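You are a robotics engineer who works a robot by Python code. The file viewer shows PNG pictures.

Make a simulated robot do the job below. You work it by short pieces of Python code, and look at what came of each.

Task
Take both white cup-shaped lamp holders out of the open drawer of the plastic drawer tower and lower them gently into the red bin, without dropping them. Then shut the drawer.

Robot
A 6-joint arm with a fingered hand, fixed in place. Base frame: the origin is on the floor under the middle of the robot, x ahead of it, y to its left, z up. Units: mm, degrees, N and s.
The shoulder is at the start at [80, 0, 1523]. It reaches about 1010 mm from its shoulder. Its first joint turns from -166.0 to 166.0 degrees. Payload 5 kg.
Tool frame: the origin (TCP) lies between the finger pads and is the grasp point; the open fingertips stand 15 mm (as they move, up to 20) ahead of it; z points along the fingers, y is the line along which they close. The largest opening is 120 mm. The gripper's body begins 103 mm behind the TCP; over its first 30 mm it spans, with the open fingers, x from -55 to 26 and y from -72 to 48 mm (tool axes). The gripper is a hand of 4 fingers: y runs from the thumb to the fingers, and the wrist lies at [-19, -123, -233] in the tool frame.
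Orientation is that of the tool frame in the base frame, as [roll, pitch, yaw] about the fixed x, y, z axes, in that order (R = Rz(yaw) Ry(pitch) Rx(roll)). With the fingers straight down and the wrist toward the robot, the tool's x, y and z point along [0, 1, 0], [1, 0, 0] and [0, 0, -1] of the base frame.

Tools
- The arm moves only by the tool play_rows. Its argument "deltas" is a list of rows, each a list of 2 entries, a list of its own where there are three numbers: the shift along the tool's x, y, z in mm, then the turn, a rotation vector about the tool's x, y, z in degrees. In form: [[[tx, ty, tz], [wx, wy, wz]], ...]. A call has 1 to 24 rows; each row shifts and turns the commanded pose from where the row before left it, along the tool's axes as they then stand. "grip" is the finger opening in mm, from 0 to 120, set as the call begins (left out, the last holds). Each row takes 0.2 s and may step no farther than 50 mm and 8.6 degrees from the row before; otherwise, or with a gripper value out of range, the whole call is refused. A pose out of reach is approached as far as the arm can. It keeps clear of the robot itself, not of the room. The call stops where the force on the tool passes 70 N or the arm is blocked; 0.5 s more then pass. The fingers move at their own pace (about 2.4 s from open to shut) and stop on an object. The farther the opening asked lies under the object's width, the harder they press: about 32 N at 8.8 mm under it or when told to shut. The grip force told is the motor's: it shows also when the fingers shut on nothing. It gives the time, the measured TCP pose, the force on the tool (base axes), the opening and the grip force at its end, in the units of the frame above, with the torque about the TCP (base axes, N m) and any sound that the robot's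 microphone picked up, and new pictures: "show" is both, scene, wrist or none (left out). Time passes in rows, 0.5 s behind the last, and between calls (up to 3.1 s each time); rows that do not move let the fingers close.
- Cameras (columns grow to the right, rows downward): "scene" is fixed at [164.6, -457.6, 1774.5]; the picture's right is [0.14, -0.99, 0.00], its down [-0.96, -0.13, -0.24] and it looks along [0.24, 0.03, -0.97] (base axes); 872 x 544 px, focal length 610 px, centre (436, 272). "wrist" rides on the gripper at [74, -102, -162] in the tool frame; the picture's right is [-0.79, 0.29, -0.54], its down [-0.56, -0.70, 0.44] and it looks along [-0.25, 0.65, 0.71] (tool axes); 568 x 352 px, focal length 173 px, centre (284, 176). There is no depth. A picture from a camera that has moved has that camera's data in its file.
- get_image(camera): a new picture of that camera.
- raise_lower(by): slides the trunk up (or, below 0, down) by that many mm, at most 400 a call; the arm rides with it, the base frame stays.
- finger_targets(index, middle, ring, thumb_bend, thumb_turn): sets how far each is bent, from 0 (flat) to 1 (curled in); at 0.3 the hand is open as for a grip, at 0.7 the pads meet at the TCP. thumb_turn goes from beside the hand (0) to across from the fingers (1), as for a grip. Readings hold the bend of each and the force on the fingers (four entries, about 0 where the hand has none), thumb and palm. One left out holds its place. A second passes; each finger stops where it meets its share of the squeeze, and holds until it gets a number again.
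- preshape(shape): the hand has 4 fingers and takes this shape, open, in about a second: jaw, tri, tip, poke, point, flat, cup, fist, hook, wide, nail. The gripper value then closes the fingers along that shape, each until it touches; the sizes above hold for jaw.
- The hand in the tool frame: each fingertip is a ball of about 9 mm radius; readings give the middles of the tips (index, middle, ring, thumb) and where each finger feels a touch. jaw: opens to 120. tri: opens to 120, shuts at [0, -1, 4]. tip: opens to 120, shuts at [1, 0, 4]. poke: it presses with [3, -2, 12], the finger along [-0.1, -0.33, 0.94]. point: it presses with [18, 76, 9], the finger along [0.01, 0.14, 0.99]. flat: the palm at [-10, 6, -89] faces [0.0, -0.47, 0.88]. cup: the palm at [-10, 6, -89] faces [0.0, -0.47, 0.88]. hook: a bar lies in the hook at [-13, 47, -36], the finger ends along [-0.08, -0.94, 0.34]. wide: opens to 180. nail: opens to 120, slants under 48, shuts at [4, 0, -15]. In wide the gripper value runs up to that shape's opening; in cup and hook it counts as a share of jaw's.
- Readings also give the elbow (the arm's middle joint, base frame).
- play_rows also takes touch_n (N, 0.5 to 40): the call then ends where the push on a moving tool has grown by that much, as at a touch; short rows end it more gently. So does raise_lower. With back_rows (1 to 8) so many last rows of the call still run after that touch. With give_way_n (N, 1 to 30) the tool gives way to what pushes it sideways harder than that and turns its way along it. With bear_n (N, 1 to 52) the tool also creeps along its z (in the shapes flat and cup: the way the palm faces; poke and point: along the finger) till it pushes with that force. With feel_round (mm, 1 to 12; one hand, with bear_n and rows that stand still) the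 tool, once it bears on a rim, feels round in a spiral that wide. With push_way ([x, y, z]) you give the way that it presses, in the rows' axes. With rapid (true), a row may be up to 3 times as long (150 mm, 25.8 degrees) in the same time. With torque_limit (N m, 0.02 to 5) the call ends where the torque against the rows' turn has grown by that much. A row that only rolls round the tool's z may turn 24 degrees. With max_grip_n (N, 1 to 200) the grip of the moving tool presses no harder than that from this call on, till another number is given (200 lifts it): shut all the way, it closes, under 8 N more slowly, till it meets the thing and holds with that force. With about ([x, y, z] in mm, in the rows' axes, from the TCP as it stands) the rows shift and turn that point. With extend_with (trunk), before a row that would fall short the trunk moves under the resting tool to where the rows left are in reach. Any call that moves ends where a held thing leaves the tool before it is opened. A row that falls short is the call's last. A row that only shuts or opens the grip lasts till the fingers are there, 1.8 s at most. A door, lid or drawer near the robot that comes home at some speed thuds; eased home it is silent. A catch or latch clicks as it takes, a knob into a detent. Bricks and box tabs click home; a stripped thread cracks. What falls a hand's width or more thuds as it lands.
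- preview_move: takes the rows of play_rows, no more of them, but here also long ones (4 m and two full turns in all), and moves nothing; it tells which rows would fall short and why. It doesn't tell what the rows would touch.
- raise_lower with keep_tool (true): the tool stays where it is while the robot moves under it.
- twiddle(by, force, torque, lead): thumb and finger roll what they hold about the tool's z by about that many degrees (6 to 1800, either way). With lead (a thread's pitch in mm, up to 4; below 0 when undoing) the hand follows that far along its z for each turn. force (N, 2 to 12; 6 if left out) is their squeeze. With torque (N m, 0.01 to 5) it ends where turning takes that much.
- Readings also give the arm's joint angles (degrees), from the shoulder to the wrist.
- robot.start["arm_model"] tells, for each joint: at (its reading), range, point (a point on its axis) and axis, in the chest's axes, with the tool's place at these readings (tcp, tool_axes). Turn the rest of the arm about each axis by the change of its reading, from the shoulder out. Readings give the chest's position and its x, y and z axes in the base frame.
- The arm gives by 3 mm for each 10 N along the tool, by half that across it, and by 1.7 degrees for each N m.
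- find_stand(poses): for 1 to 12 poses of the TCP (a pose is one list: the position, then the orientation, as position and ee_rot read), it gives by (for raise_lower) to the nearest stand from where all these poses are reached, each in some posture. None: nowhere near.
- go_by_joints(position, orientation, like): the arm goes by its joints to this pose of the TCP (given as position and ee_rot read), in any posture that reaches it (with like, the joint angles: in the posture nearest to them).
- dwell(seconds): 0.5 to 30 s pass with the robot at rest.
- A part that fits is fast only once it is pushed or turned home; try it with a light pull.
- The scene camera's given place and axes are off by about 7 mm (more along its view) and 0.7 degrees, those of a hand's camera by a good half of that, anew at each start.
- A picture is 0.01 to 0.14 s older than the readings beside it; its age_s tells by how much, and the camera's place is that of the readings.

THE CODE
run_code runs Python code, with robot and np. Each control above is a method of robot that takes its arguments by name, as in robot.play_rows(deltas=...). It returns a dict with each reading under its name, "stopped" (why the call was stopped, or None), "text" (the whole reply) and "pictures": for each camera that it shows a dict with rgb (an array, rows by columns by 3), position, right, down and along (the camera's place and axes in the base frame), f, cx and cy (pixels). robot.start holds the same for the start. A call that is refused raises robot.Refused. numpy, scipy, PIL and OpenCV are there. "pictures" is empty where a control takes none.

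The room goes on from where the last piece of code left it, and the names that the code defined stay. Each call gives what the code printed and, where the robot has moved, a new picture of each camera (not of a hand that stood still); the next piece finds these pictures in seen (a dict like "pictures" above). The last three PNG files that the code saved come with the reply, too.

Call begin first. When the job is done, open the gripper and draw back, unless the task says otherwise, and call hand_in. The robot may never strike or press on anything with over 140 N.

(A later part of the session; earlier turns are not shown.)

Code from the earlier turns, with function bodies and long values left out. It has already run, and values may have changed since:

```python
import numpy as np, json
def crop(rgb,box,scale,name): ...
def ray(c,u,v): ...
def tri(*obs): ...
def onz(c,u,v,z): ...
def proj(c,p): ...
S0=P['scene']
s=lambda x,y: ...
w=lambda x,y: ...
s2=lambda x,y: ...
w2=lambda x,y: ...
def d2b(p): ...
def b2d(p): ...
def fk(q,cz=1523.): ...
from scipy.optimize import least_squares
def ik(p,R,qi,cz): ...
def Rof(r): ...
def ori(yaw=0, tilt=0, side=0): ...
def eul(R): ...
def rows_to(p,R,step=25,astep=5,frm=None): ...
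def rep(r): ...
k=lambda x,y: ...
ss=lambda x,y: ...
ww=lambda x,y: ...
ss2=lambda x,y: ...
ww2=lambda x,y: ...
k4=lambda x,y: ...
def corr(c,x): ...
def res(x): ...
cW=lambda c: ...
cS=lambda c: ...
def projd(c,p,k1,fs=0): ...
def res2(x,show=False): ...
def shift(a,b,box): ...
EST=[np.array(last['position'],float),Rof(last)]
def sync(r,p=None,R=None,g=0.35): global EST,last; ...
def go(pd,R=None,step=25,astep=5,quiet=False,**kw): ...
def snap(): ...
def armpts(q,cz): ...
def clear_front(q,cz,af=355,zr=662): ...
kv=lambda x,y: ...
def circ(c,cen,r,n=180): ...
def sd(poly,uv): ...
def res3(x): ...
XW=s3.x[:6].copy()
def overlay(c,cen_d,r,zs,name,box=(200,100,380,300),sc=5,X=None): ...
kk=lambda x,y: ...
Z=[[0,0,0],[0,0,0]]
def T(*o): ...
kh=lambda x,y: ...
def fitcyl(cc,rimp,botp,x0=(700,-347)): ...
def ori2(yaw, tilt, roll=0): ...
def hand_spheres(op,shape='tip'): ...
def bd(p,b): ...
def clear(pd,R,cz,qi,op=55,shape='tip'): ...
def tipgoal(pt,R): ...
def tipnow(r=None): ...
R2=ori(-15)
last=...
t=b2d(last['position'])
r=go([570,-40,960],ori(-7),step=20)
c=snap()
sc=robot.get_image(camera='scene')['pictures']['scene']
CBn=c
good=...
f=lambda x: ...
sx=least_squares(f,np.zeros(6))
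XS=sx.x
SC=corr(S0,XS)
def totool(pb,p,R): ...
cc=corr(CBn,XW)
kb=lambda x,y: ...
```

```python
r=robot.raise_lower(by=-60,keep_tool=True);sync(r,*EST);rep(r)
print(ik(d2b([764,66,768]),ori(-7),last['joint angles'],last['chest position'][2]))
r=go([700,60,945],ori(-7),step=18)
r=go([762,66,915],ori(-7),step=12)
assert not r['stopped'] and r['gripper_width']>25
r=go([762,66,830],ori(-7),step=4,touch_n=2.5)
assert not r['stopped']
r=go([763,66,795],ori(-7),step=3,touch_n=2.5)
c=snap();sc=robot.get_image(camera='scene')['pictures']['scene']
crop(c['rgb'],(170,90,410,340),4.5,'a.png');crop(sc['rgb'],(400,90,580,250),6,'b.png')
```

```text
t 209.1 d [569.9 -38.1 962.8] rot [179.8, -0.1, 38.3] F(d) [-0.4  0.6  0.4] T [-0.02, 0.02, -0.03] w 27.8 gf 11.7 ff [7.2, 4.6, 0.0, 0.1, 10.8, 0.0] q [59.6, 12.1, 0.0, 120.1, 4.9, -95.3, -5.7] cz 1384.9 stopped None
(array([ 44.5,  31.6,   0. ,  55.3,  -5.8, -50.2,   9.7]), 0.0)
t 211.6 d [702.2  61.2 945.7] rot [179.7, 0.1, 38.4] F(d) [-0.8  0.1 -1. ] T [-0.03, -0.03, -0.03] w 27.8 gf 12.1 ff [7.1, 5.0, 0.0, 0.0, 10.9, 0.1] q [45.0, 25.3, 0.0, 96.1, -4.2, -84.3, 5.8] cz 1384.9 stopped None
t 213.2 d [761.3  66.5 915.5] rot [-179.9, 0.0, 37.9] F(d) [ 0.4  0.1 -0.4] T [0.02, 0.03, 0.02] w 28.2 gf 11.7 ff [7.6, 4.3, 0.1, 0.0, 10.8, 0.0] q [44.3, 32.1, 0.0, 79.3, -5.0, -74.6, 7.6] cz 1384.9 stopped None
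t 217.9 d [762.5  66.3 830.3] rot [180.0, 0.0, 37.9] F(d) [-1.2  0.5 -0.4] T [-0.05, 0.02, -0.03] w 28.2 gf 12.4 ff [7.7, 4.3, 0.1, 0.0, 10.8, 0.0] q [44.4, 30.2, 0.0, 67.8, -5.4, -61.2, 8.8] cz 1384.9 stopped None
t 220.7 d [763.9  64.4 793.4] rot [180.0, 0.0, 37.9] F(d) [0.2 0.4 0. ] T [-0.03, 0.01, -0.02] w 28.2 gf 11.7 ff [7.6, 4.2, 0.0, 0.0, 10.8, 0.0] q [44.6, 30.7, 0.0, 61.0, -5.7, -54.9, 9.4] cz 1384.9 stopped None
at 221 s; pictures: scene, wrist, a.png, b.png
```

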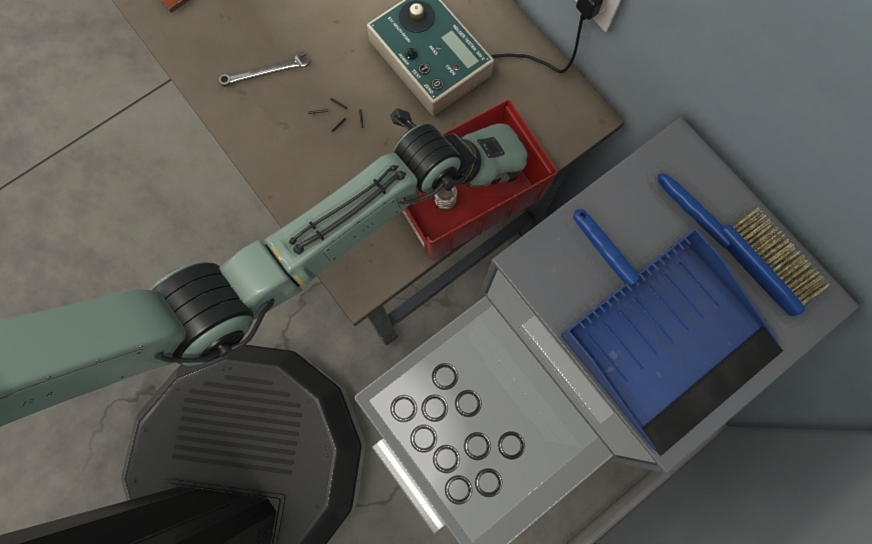

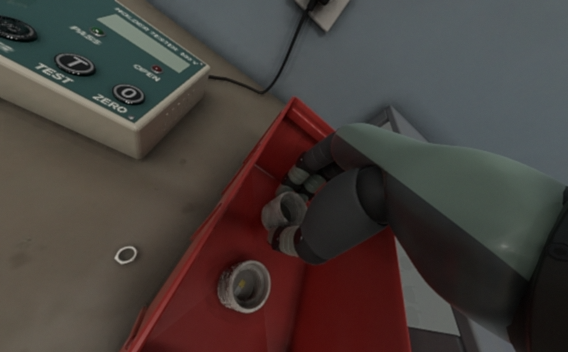

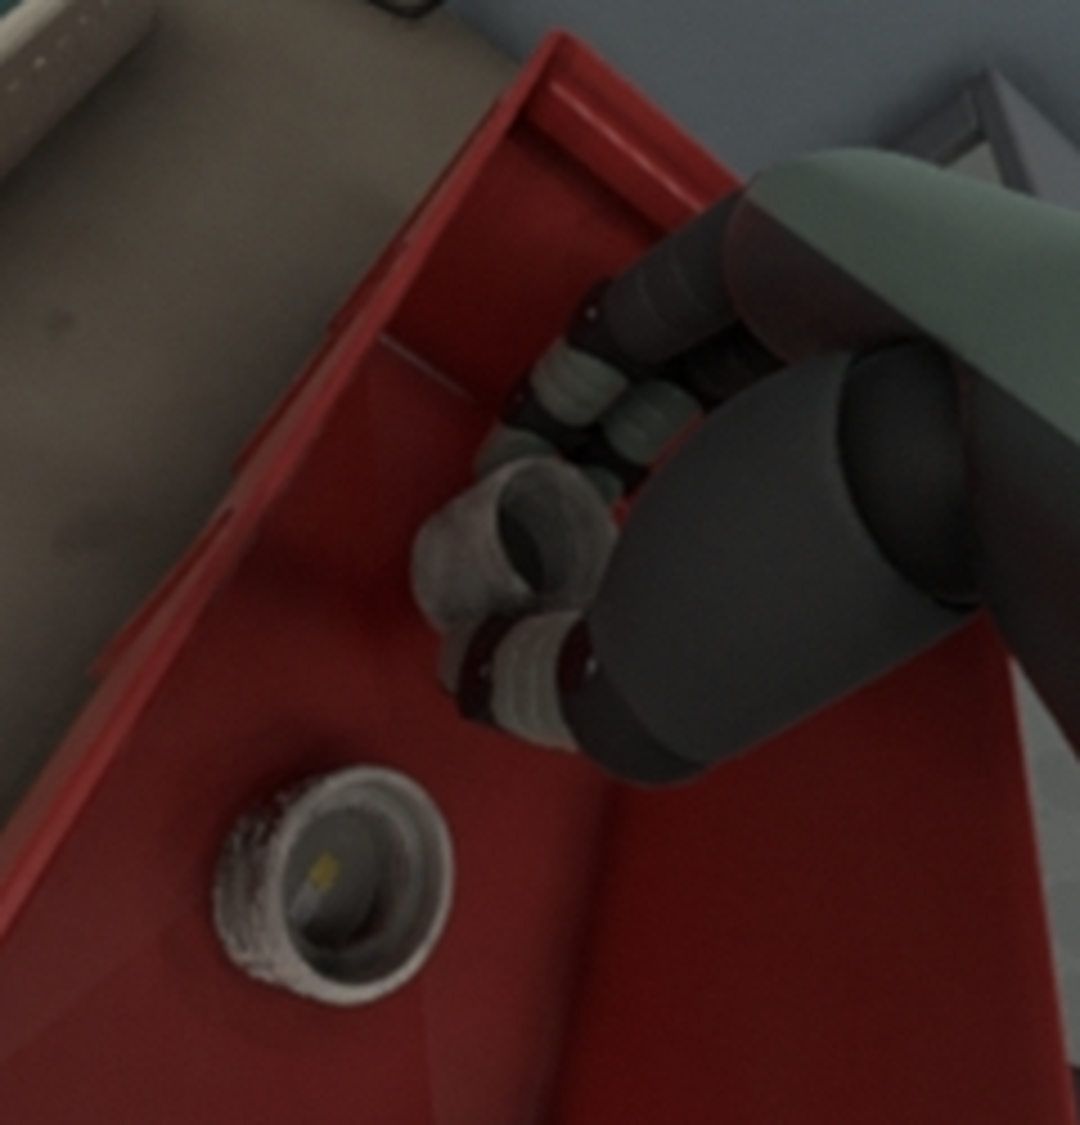

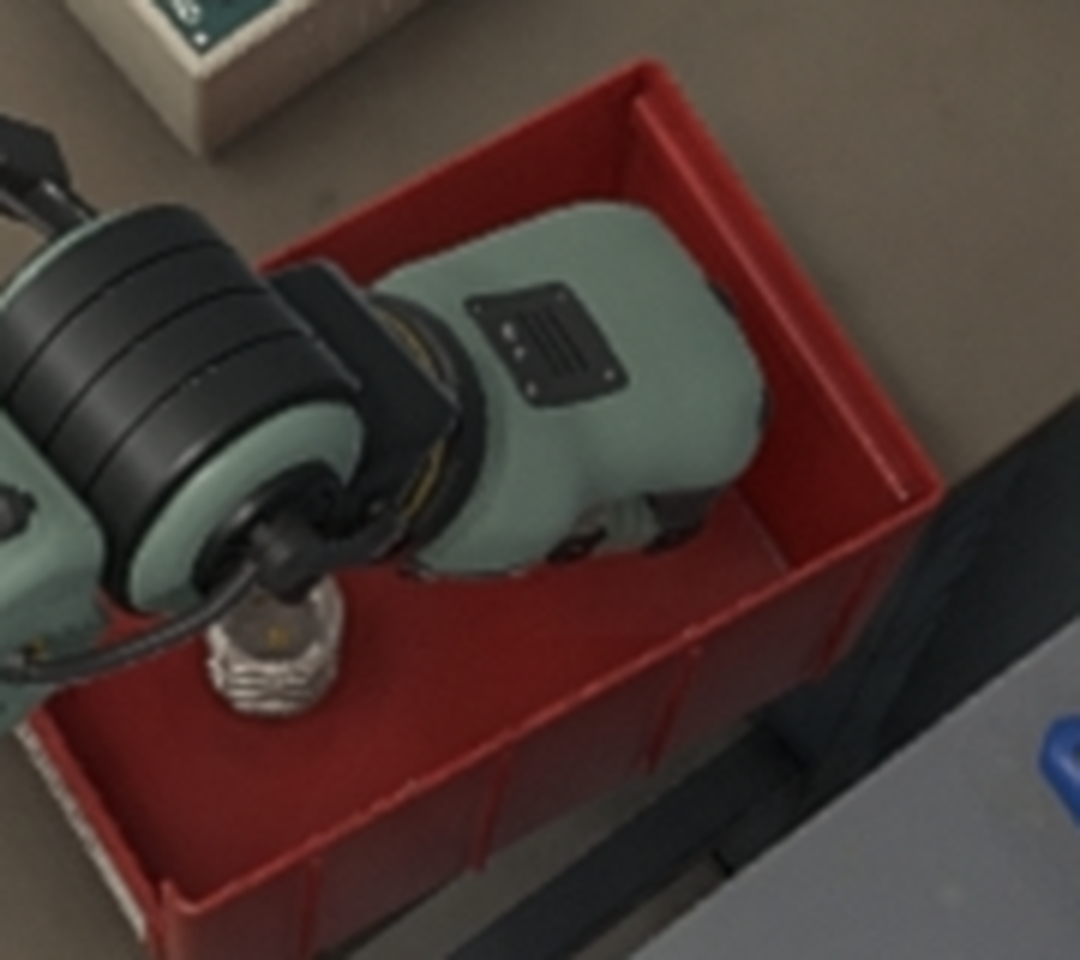

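```python
r=go([763,65.5,780],ori(-7),step=2.5,touch_n=2.5)
assert not r['stopped']
r=go([763,65.5,763],ori(-7),step=1.0,touch_n=2)
r=robot.dwell(seconds=0.6);last=r;print(r['finger forces'],b2d(r['position']),[l for l in r['text'].split('\n') if l.startswith(('touch','fingertips','mean'))])
c=robot.get_image(camera='wrist')['pictures']['wrist'];crop(c['rgb'],(170,90,410,340),4.5,'a.png')
```

```text
t 222.9 d [763.3  64.8 778.4] rot [179.9, 0.2, 37.8] F(d) [ 0.7  0.  -0.1] T [-0.04, 0.03, 0.01] w 28.2 gf 12.3 ff [7.7, 4.2, 0.0, 0.1, 10.8, 0.0] q [44.4, 30.8, 0.0, 58.3, -6.0, -52.4, 9.8] cz 1384.9 stopped None
t 226.4 d [764.   65.1 768.5] rot [179.8, 0.1, 37.8] F(d) [-0.5 -0.4  1. ] T [0.0, -0.03, 0.0] w 29.2 gf 12.0 ff [7.4, 4.8, 0.1, 0.0, 11.2, 0.0] q [44.5, 31.1, 0.0, 56.0, -6.1, -50.3, 10.1] cz 1384.9 stopped stopped in row 15: the force on the tool changed by as much as was asked; the commanded pose now lies on the row's line, as far along as the tool got
[7.5, 4.9, 0.0, 0.0, 11.4, 0.0] [764.   65.1 768.5] ['mean force: [-0.31, 0.14, 0.38]', 'fingertips: [[11.3, 22.6, 6.1], [-12.2, 19.5, 4.4], [-33.0, -4.0, -77.4], [-0.7, -26.7, 3.0]]', 'touch: [[9.4, 15.8, 4.9], [-8.6, 15.0, 4.5], -, [-0.2, -20.5, 3.1]]']
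at 227 s; pictures: scene, wrist, a.png
```

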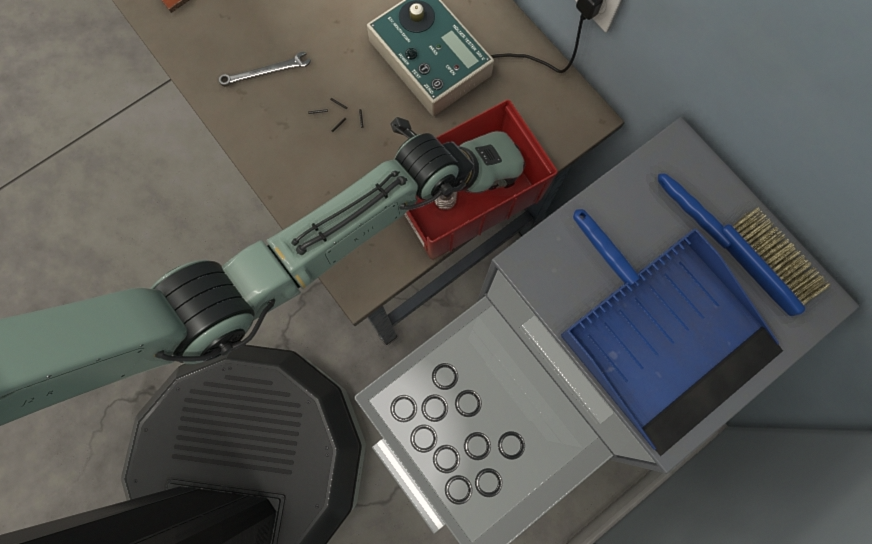

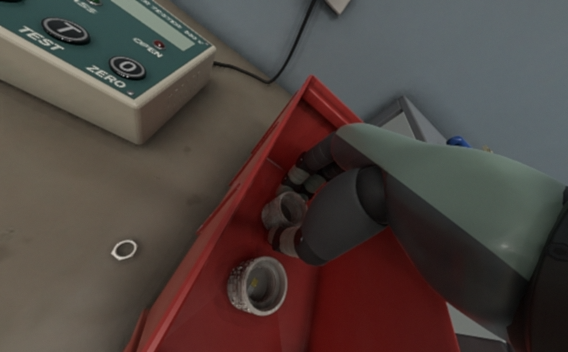

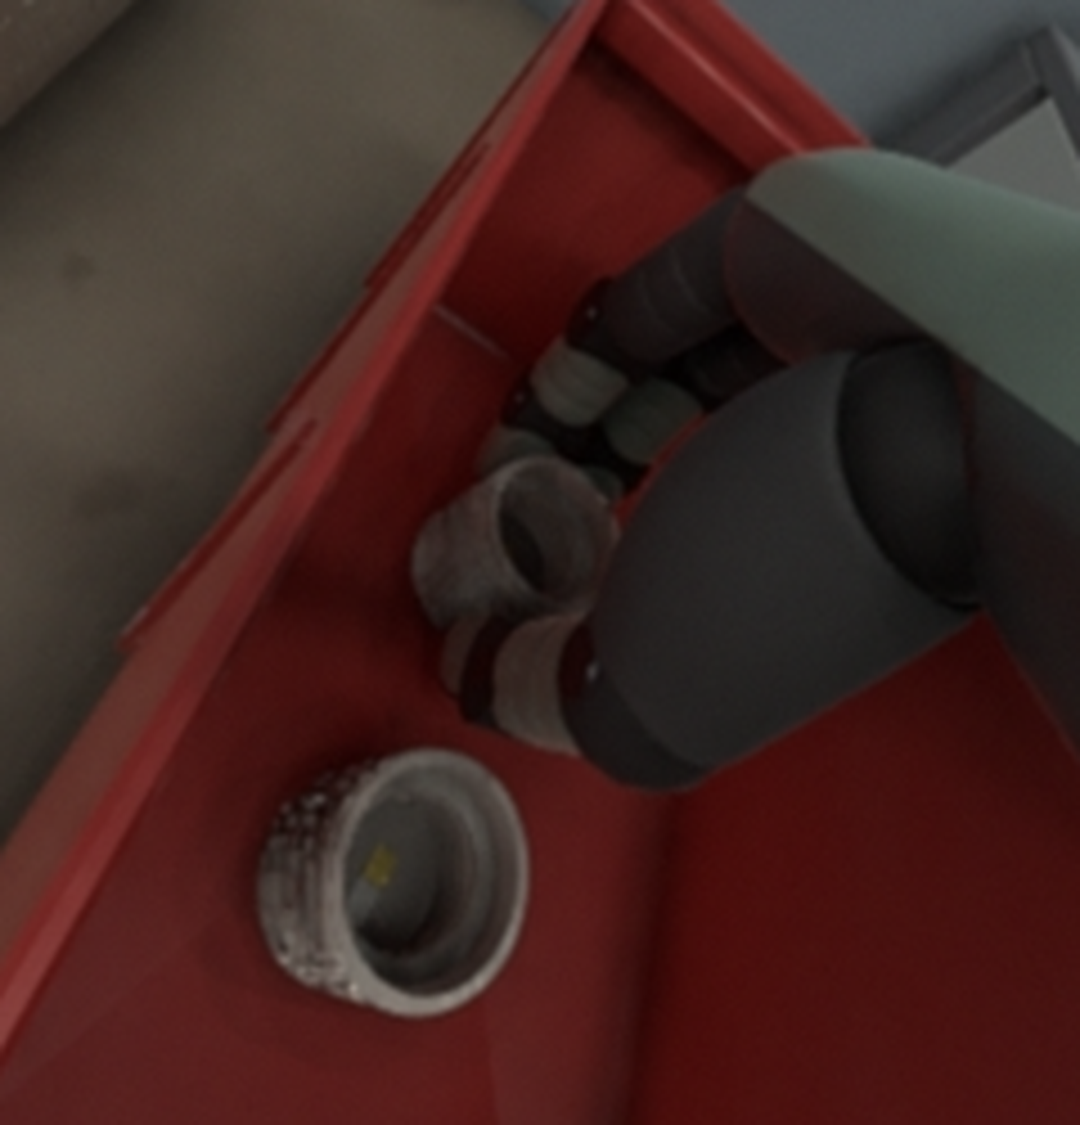

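```python
r=robot.play_rows(deltas=[Z]*4,grip=45);last=r;rep(r);print(r['fingertips'])
assert max(r['finger forces'])<1
r=go([763,65.5,802],ori(-7),step=3,touch_n=3)
assert not r['stopped']
r=go([752,67,835],ori(-7),step=5,touch_n=3)
assert not r['stopped']
r=go([740,68,940],ori(-7),step=12)
r=go([560,-60,950],ori(-7),step=25)
c=snap();sc=robot.get_image(camera='scene')['pictures']['scene']
crop(c['rgb'],(100,50,340,260),5,'a.png');crop(sc['rgb'],(370,80,580,280),5,'b.png')
```

```text
t 228.9 d [764.   65.1 768.2] rot [179.8, 0.2, 37.8] F(d) [-0.1 -1.2  0.1] T [-0.06, 0.03, 0.01] w 45.1 gf 0.1 ff [0.0, 0.1, 0.0, 0.0, 0.0, 0.0] q [44.5, 31.1, 0.0, 55.9, -6.1, -50.3, 10.1] cz 1384.9 stopped None
[[10.8, 31.2, 5.5], [-12.0, 32.6, 4.0], [-33.0, -7.4, -65.7], [-0.1, -32.7, 3.0]]
t 231.7 d [761.6  65.1 801.1] rot [-179.8, 0.0, 38.1] F(d) [-0.1 -0.5  0.9] T [-0.04, 0.02, -0.02] w 45.1 gf 0.1 ff [0.1, 0.0, 0.0, 0.0, 0.1, 0.0] q [44.6, 30.4, 0.0, 62.8, -5.1, -56.7, 8.7] cz 1384.9 stopped None
t 233.5 d [752.   68.1 836.6] rot [-179.8, 0.0, 38.1] F(d) [-0.3  0.1  0.2] T [0.01, 0.02, 0.01] w 45.1 gf 0.0 ff [0.1, 0.0, 0.0, 0.1, 0.1, 0.0] q [44.4, 28.7, 0.0, 71.7, -4.9, -63.7, 8.2] cz 1384.9 stopped None
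t 235.8 d [739.2  66.3 939. ] rot [-179.8, 0.0, 38.1] F(d) [0.3 0.8 0.6] T [0.03, 0.03, -0.01] w 45.1 gf 0.2 ff [0.1, 0.0, 0.1, 0.0, 0.0, 0.0] q [44.6, 30.1, 0.0, 86.8, -4.3, -80.2, 6.6] cz 1384.9 stopped None
t 238.1 d [560.5 -59.5 948.7] rot [179.6, -0.3, 38.1] F(d) [-0.8  0.4  0.1] T [0.0, 0.0, 0.01] w 45.1 gf 0.0 ff [0.1, 0.1, 0.0, 0.0, 0.0, 0.1] q [62.9, 10.5, 0.0, 119.6, 6.8, -93.3, -8.3] cz 1384.9 stopped None
at 239 s; pictures: scene, wrist, a.png, b.png
```

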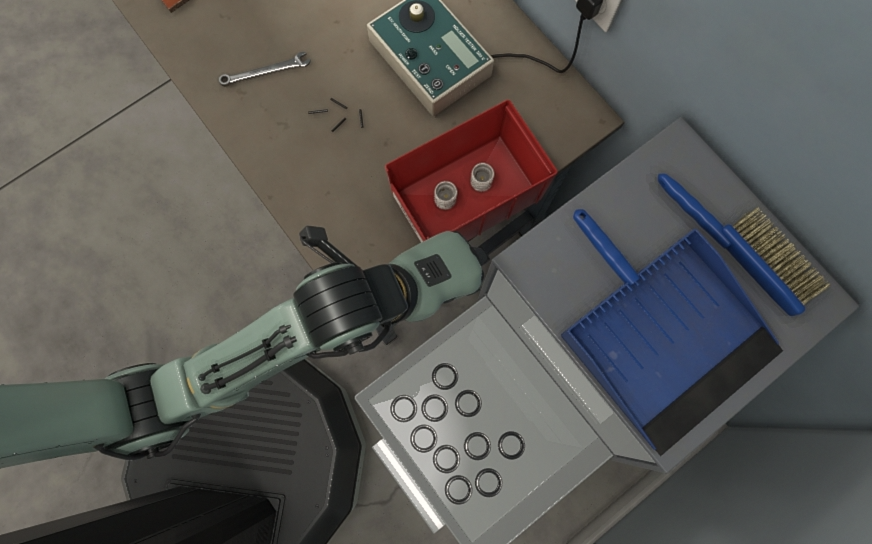

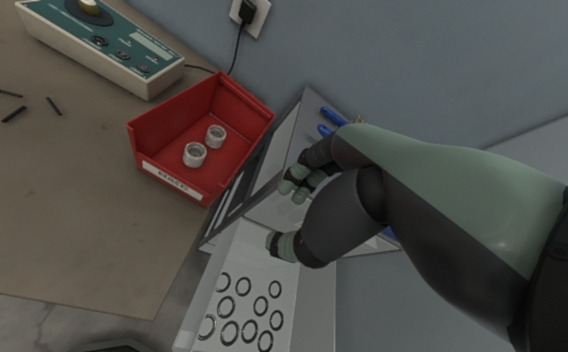

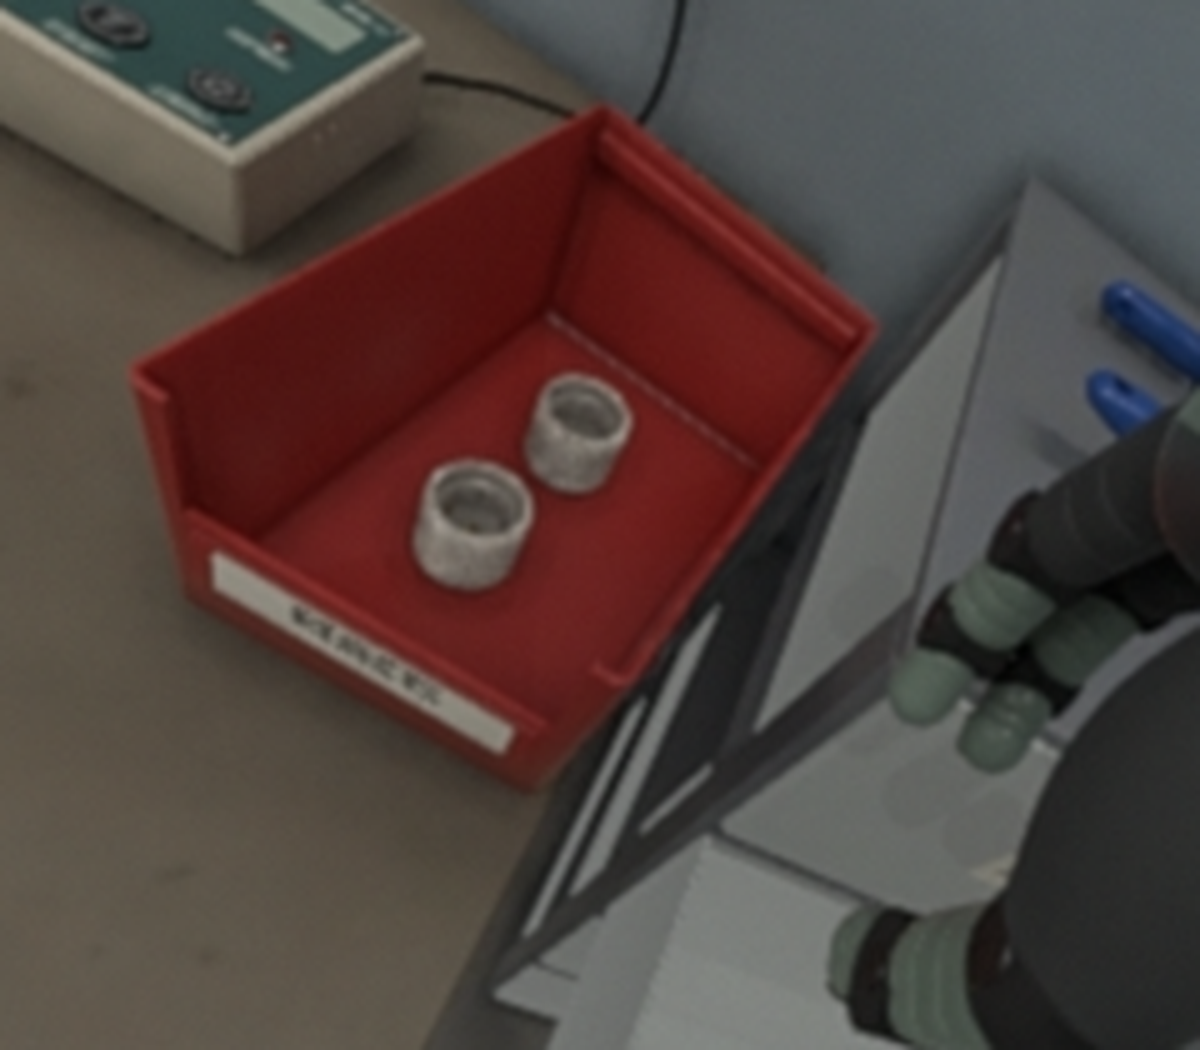

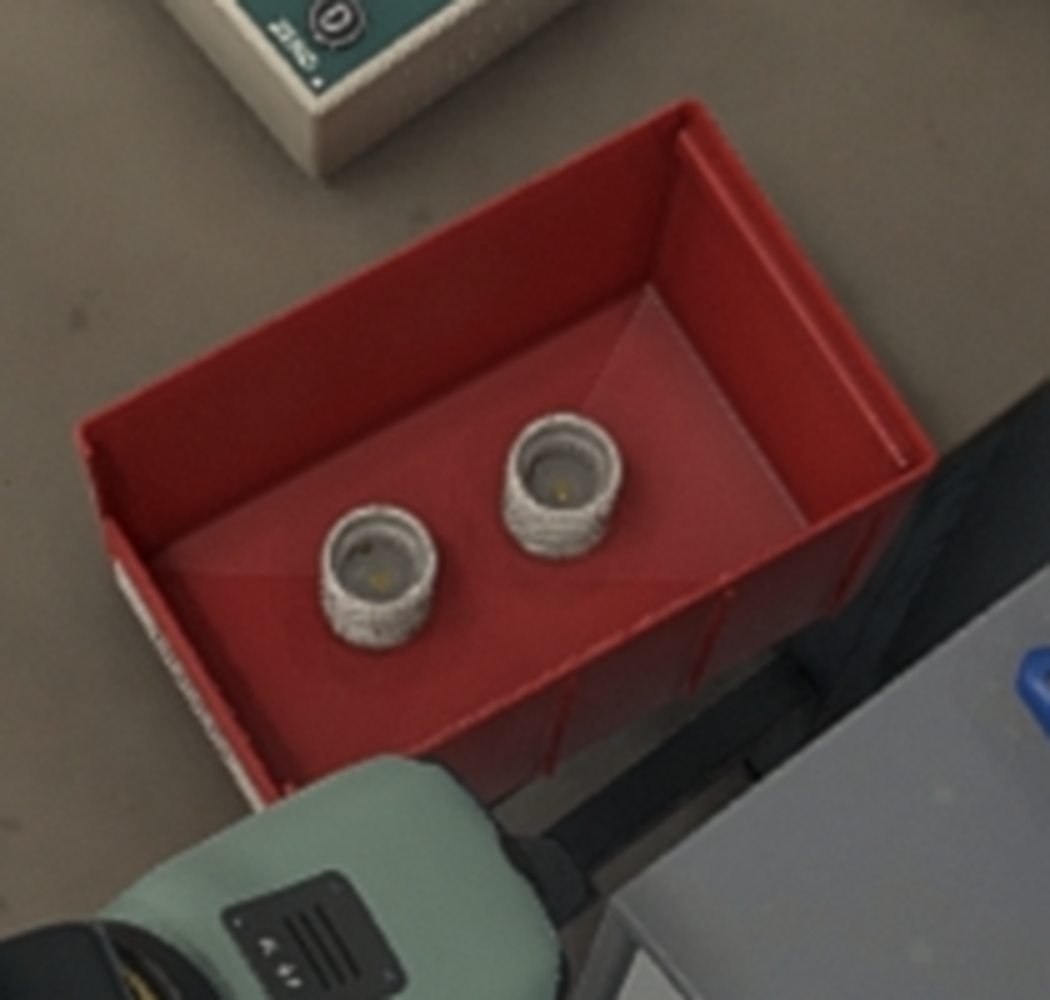

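```python
r=go([420,-255,900],ori(),step=25)
r=robot.preshape(shape='jaw');last=r
r=robot.play_rows(deltas=[Z]*3,grip=70);last=r
r=robot.raise_lower(by=-90);sync(r);rep(r)
rows=rows_to(d2b([235,-255,740]),ori(),50,8,frm=EST)+rows_to(d2b([235,-255,618]),ori(),50,8,frm=(d2b([235,-255,740]),ori()))+rows_to(d2b([570,-255,618]),ori(),50,8,frm=(d2b([235,-255,618]),ori()))
print(robot.preview_move(deltas=rows)['text'])
```

```text
t 241.1 d [ 420.8 -256.9  900.2] rot [179.9, -0.1, 45.0] F(d) [ 0.4 -0.1  0.5] T [0.02, 0.0, 0.0] w 45.1 gf 0.0 ff [0.1, 0.0, 0.1, 0.0, 0.0, 0.0] q [99.3, 8.8, 0.0, 112.6, 29.6, -96.6, -44.1] cz 1384.9 stopped None
t 245.7 d [ 420.2 -258.   812.5] rot [179.9, 0.0, 45.0] F(d) [-0.1  0.2  0. ] T [0.04, 0.02, -0.01] w 70.5 gf 0.0 ff [0.1, 0.0, 0.1, 0.1, 0.1, 0.1] q [99.2, 8.7, 0.0, 112.7, 29.4, -96.5, -44.1] cz 1296.7 stopped None
would fall short: row 4 (row 4: the arm would meet the robot's body; short by 8.0 mm and 0.0 degrees; another posture of the arm reaches the last pose; with extend_with the robot looks for a place from which the rows are in reach)
fingertips at the last pose, as now bent (base frame): [[260.0, -607.0, 611.0], [245.0, -623.0, 611.0], [230.0, -639.0, 616.0], [192.0, -550.0, 612.0]]
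at 246 s; pictures: scene, wrist
```

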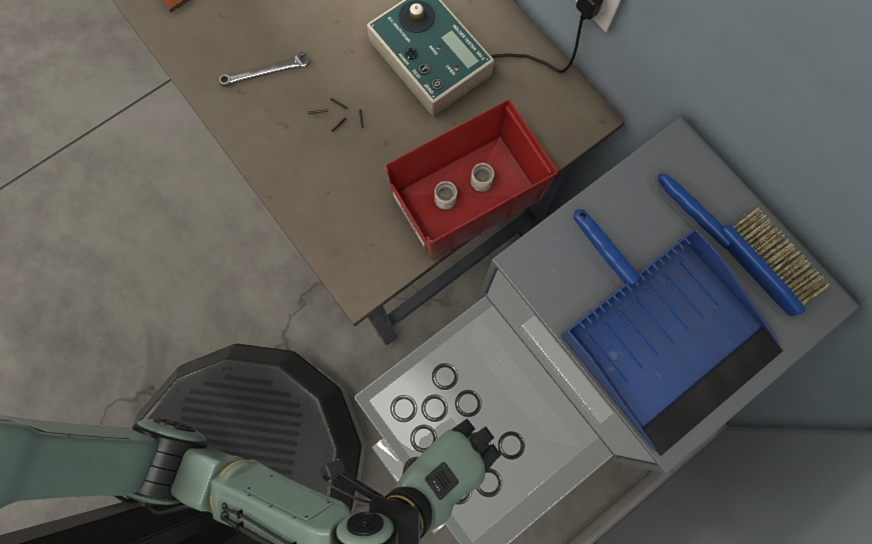

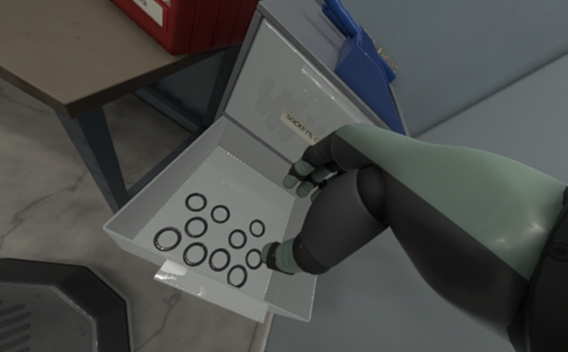

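```python
r=go([350,-266,720],ori(),step=15,grip=100)
r=go([350,-266,640],ori(),step=5,touch_n=4)
assert not r['stopped']
r=go([400,-266,640],ori(),step=3,touch_n=8,show='both')
print(r['text'][-700:])
```

```text
t 247.7 d [ 347.  -265.   717.1] rot [179.9, -0.1, 45.0] F(d) [ 0.8 -0.1 -0.6] T [-0.02, 0.01, 0.02] w 100.7 gf 0.1 ff [0.0, 0.0, 0.1, 0.0, 0.1, 0.1] q [108.8, 0.7, 0.0, 106.0, 32.8, -88.5, -59.1] cz 1296.6 stopped None
t 251.2 d [ 349.9 -265.   639.3] rot [180.0, -0.1, 45.0] F(d) [0.6 0.  0. ] T [-0.01, 0.01, -0.03] w 100.7 gf 0.0 ff [0.1, 0.0, 0.0, 0.0, 0.0, 0.1] q [108.3, 0.0, 0.0, 93.7, 33.5, -77.4, -65.9] cz 1296.6 stopped None
t 255.0 d [ 401.3 -265.2  639.9] rot [179.9, 0.0, 45.0] F(d) [-2.8 -2.   0.4] T [0.04, 0.02, 0.08] w 100.2 gf 0.0 ff [0.0, 0.1, 0.0, 0.1, 2.6, 0.0] q [102.0, 3.6, 0.0, 89.5, 31.8, -73.5, -60.9] cz 1296.6 stopped None
t: 255.0
position: [96.2, -471.3, 639.9]
ee_rot: [179.9, 0.0, 45.0]
ft_force: [-3.4, 0.6, 0.4]
wrist_torque: [0.04, 0.02, 0.08]
gripper_width: 100.2
gripper_force: 0.0
shape: jaw
bend: [0.37, 0.37, 0.37, 0.37, 0.98]
finger forces: [0.0, 0.1, 0.0, 0.1, 2.6, 0.0]
fingertips: [[8.4, 60.1, 5.0], [-14.1, 59.2, 6.1], [-35.2, 59.5, 0.6], [0.2, -59.2, 4.5]]
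touch: [-, -, -, [0.3, -51.0, 0.4]]
joint angles: [102.0, 3.6, 0.0, 89.5, 31.8, -73.5, -60.9]
elbow: [66.6, -62.7, 890.3]
joints allow a turn about the tool's z of: [210.0, -130.0]
trunk travel left (down, up): [-575.0, 265.0]
chest position: [0.6, 0.7, 1296.6]
chest axes: [[1.0, 0.0, 0.0002], [0.0, 1.0, 0.0], [-0.0002, 0.0, 1.0]]
at 255 s; pictures: scene, wrist
```

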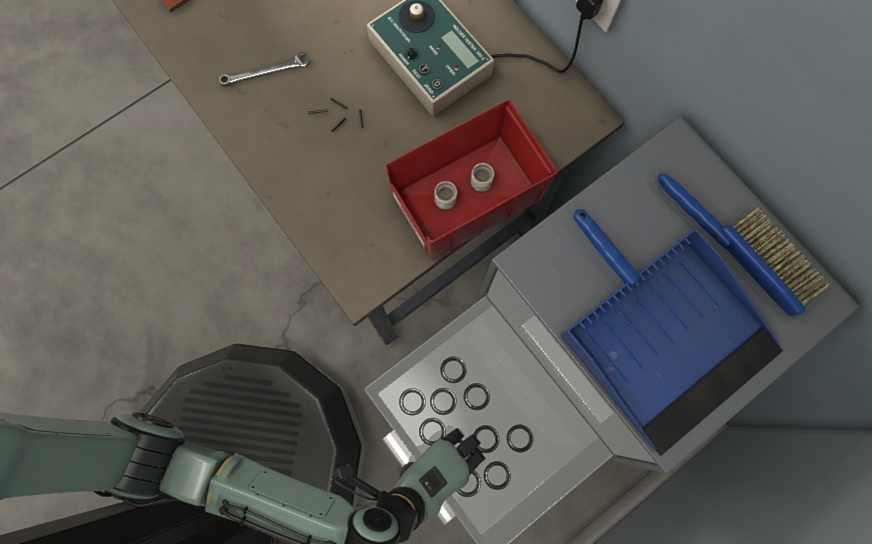

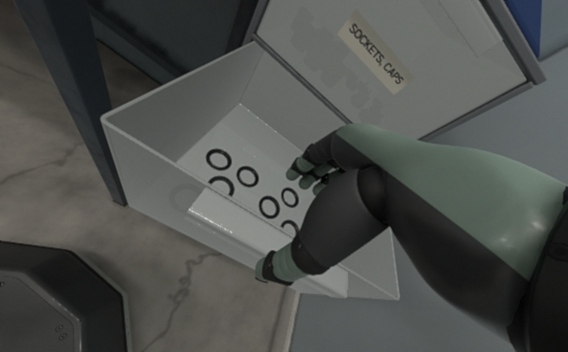

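```python
r=go([520,-266,640],ori(),step=5,touch_n=8)
assert not r['stopped']
r=go([497,-266,640],ori(),step=6)
r=go([497,-266,715],ori(),step=12,touch_n=6)
assert not r['stopped']
r=go([370,-255,715],ori(),step=18,grip=70)
r=go([370,-255,622],ori(),step=5,touch_n=4,show='both')
```

```text
t 260.2 d [ 518.2 -265.9  639.1] rot [-179.8, -0.2, 44.9] F(d) [-2.7  1.  -0.2] T [0.01, -0.01, -0.03] w 99.1 gf 0.1 ff [0.0, 0.0, 0.1, 0.1, 2.7, 0.0] q [90.2, 14.8, 0.0, 74.9, 28.1, -64.8, -51.5] cz 1296.6 stopped None
t 261.4 d [ 498.  -264.2  638.5] rot [-180.0, -0.2, 45.0] F(d) [-0.5  0.2  0.1] T [-0.04, 0.03, 0.0] w 99.0 gf 0.1 ff [0.1, 0.0, 0.0, 0.0, 0.0, 0.0] q [91.9, 12.7, 0.0, 78.0, 28.7, -66.3, -52.8] cz 1296.6 stopped None
t 264.9 d [ 496.4 -265.3  716.6] rot [-179.9, -0.2, 45.0] F(d) [ 0.5 -1.1  1. ] T [0.0, 0.01, 0.01] w 99.6 gf 0.1 ff [0.0, 0.0, 0.1, 0.0, 0.0, 0.0] q [92.2, 12.5, 0.0, 91.0, 26.9, -77.9, -46.8] cz 1296.6 stopped None
t 266.9 d [ 373.1 -253.9  712.7] rot [179.9, -0.2, 45.0] F(d) [-0.7  0.6 -0.3] T [-0.03, -0.01, -0.02] w 69.7 gf 0.0 ff [0.0, 0.1, 0.0, 0.0, 0.1, 0.0] q [104.8, 1.0, 0.0, 105.0, 31.5, -85.9, -56.4] cz 1296.6 stopped None
t 271.2 d [ 367.7 -255.   620.7] rot [-179.9, -0.2, 45.0] F(d) [ 0.1 -0.2 -0.5] T [-0.01, 0.0, -0.02] w 69.7 gf 0.0 ff [0.1, 0.0, 0.0, 0.0, 0.0, 0.0] q [105.3, 0.4, 0.0, 90.0, 33.1, -73.2, -65.2] cz 1296.6 stopped None
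at 271 s; pictures: scene, wrist
```

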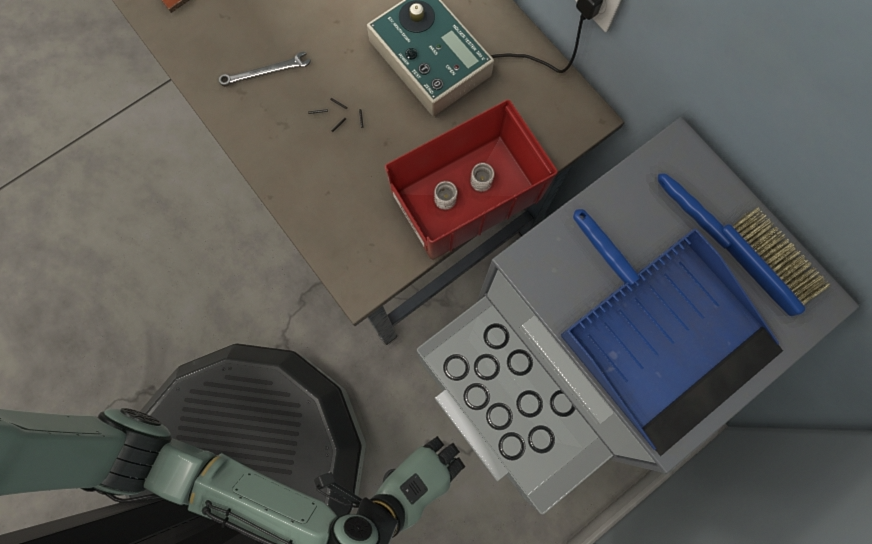

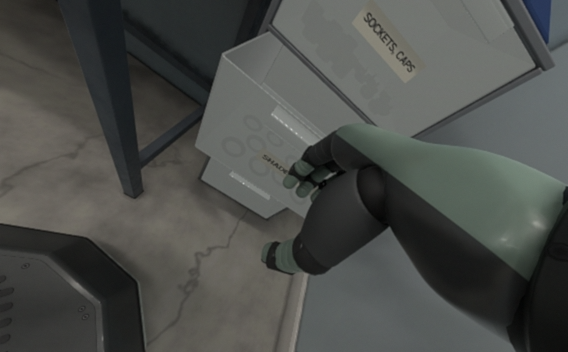

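```python
r=go([430,-255,620],ori(),step=3,touch_n=9)
print([l for l in r['text'].split('\n') if l.startswith(('touch',))])
assert not r['stopped']
r=go([535,-255,620],ori(),step=4.5,touch_n=8)
assert not r['stopped']
r=go([580,-255,620],ori(),step=1.9,touch_n=8,show='both')
print(r['text'][-700:])
crop(r['pictures']['scene']['rgb'],(450,230,700,500),4,'a.png');crop(r['pictures']['wrist']['rgb'],(0,0,568,352),2.5,'b.png')
```

```text
t 275.7 d [ 427.4 -254.1  620. ] rot [-179.9, -0.2, 44.7] F(d) [-3.5 -0.2  0.6] T [-0.06, -0.07, -0.06] w 69.8 gf 0.0 ff [0.0, 3.0, 0.1, 0.0, 0.0, 0.0] q [98.0, 5.1, 0.0, 84.4, 31.2, -68.4, -59.0] cz 1296.6 stopped None
['touch: [-, [-14.6, 73.1, -24.3], -, -]']
t 280.9 d [ 536.3 -253.6  619.6] rot [179.8, -0.1, 44.9] F(d) [-2.7 -0.4  1. ] T [-0.11, -0.12, -0.02] w 70.1 gf 0.1 ff [0.0, 3.0, 0.1, 0.0, 0.0, 0.0] q [87.9, 16.0, 0.0, 69.7, 28.3, -60.1, -51.5] cz 1296.6 stopped None
t 284.8 d [ 558.7 -254.3  618.8] rot [179.3, -0.2, 44.8] F(d) [-8.   0.9  2.2] T [-0.25, -0.16, -0.08] w 69.3 gf 0.0 ff [0.1, 8.6, 0.1, 0.1, 0.1, 0.1] q [86.2, 18.6, 0.0, 65.6, 28.5, -57.4, -50.8] cz 1296.4 stopped stopped in row 17: the force on the tool changed by as much as was asked; the commanded pose now lies on the row's line, as far along as the tool got
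orce: 0.0
shape: jaw
bend: [0.46, 0.48, 0.47, 0.47, 1.0]
finger forces: [0.1, 8.6, 0.1, 0.1, 0.1, 0.1]
fingertips: [[7.5, 43.3, 4.8], [-13.9, 42.9, 5.3], [-36.0, 44.6, 0.8], [-0.2, -44.9, 3.4]]
touch: [-, [-14.0, 71.6, -24.4], -, -]
joint angles: [86.2, 18.6, 0.0, 65.6, 28.5, -57.4, -50.8]
elbow: [91.5, -165.1, 923.5]
joints allow a turn about the tool's z of: [130.0, -50.0]
trunk travel left (down, up): [-576.0, 264.0]
chest position: [-0.4, 0.5, 1296.4]
chest axes: [[1.0, 0.0, 0.0006], [0.0, 1.0, -0.0005], [-0.0006, 0.0005, 1.0]]
heard: click
stopped in row 17: the force on the tool changed by as much as was asked; the commanded pose now lies on the row's line, as far along as the tool got
at 285 s; pictures: scene, wrist, a.png, b.png
```

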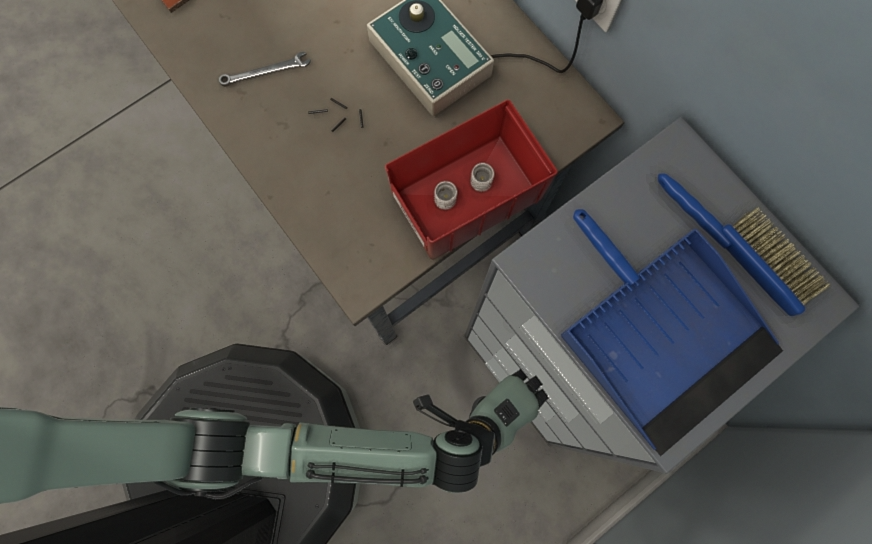

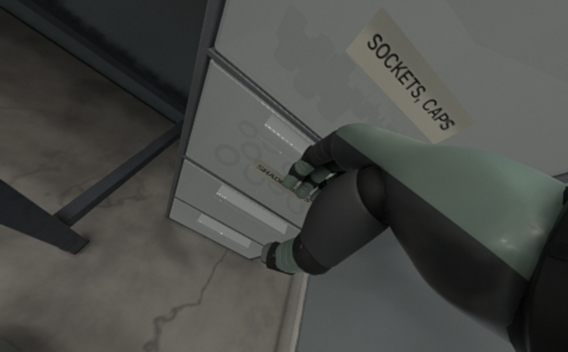

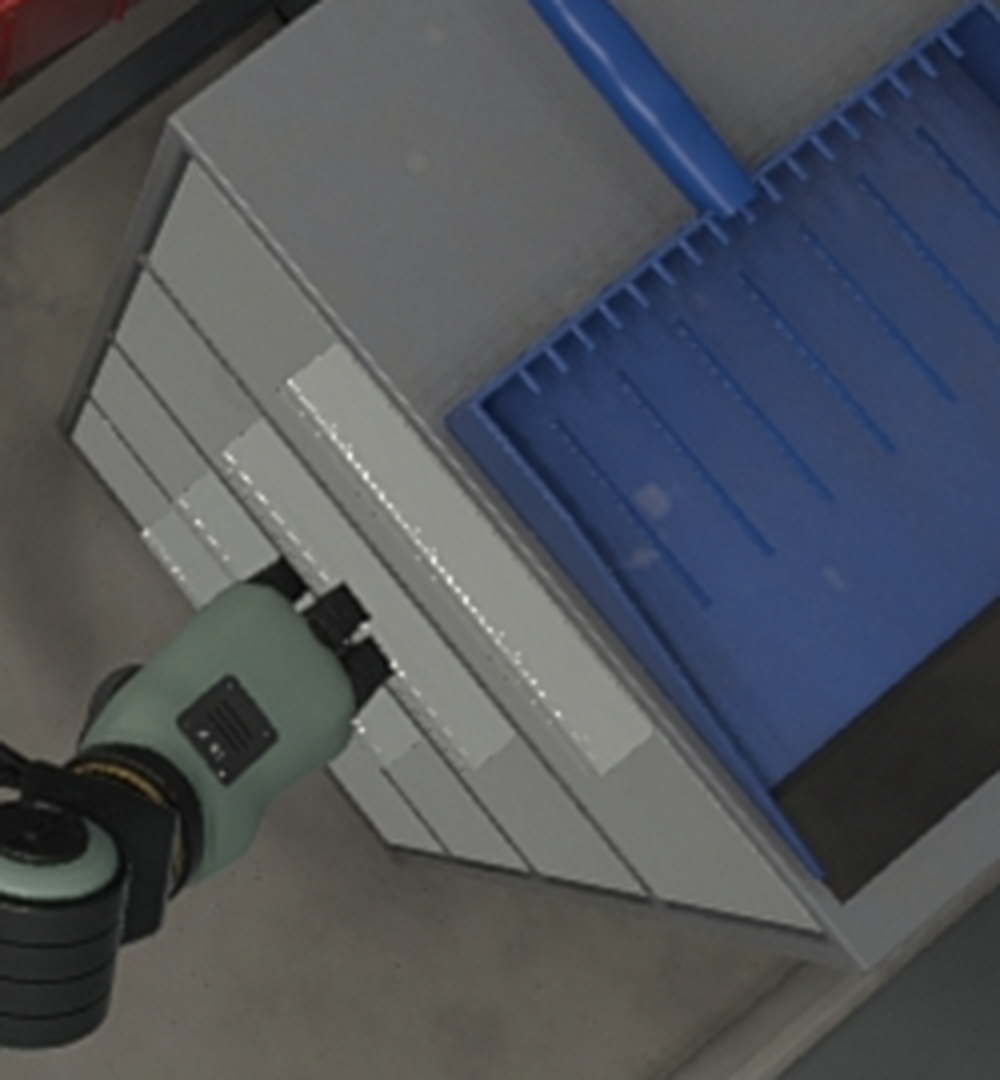

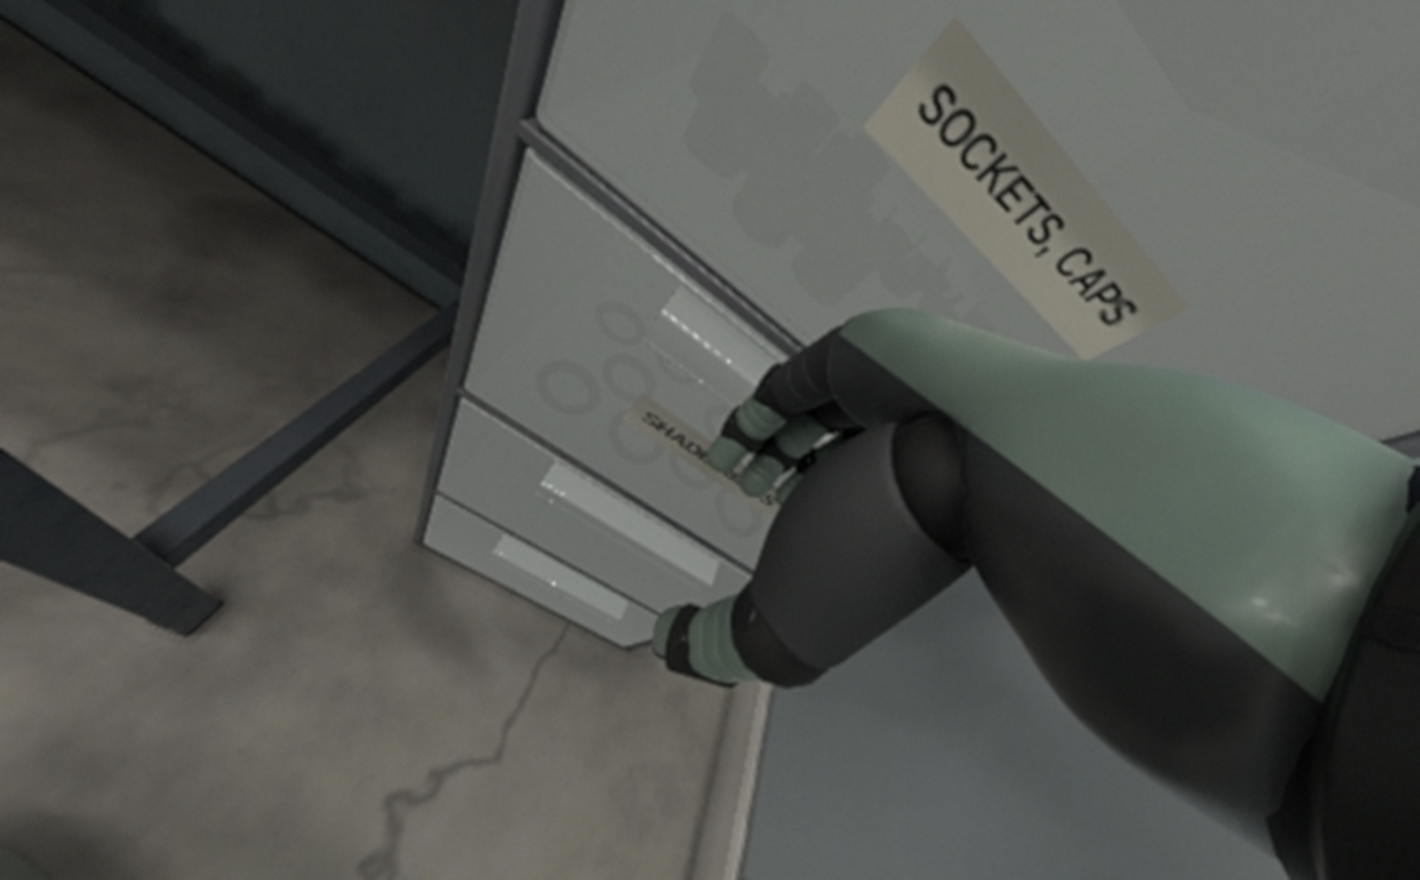

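```python
r=go([450,-255,625],ori(),step=12)
r=go([420,-270,780],ori(),step=20,grip=120)
r=robot.raise_lower(by=200);sync(r)
r=go([360,-380,1020],ori(10),step=20)
r=robot.dwell(seconds=2);rep(r)
sc=robot.get_image(camera='scene')['pictures']['scene']
crop(sc['rgb'],(450,230,700,500),4,'a.png')
for nm,box in dict(bin=(385,95,560,260),tower=(560,170,840,440),tester=(365,0,500,110),tools=(210,45,375,140)).items(): print(nm,np.round(shift(S0['rgb'],sc['rgb'],box)[0],2))
```

```text
t 287.2 d [ 450.9 -255.1  626.3] rot [-179.7, 0.2, 45.3] F(d) [ 0.4 -1.1  0.1] T [-0.02, 0.0, -0.02] w 70.4 gf 0.1 ff [0.2, 0.0, 0.0, 0.0, 0.1, 0.0] q [95.5, 7.2, 0.0, 83.1, 29.8, -68.0, -56.7] cz 1296.3 stopped None
t 289.2 d [ 425.6 -270.9  778.8] rot [-179.6, 0.2, 45.3] F(d) [-0.6  0.4 -1.5] T [-0.02, 0.02, 0.01] w 119.2 gf 0.0 ff [0.0, 0.0, 0.0, 0.0, 0.0, 0.0] q [99.4, 9.0, 0.0, 106.6, 28.9, -92.1, -47.5] cz 1296.3 stopped None
t 294.0 d [ 360.5 -380.1 1020. ] rot [-179.9, 0.4, 54.9] F(d) [-0.6 -0.  -0.4] T [-0.01, 0.0, -0.01] w 119.2 gf 0.0 ff [0.1, 0.1, 0.0, 0.0, 0.0, 0.0] q [113.7, 22.3, 0.0, 94.8, 37.4, -104.7, -64.9] cz 1495.5 stopped None
t 296.0 d [ 359.7 -380.4 1020.7] rot [-180.0, 0.3, 54.9] F(d) [ 0.1 -0.4  0. ] T [-0.01, 0.03, 0.03] w 119.2 gf 0.0 ff [0.0, 0.1, 0.0, 0.0, 0.1, 0.0] q [113.7, 22.3, 0.0, 94.7, 37.4, -104.7, -64.9] cz 1495.5 stopped None
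bin [-0.12  0.19]
tower [ 0.   -0.01]
tester [ 0.5 -0. ]
tools [ 0.01 -0.03]
at 296 s; pictures: scene, wrist, a.png
```

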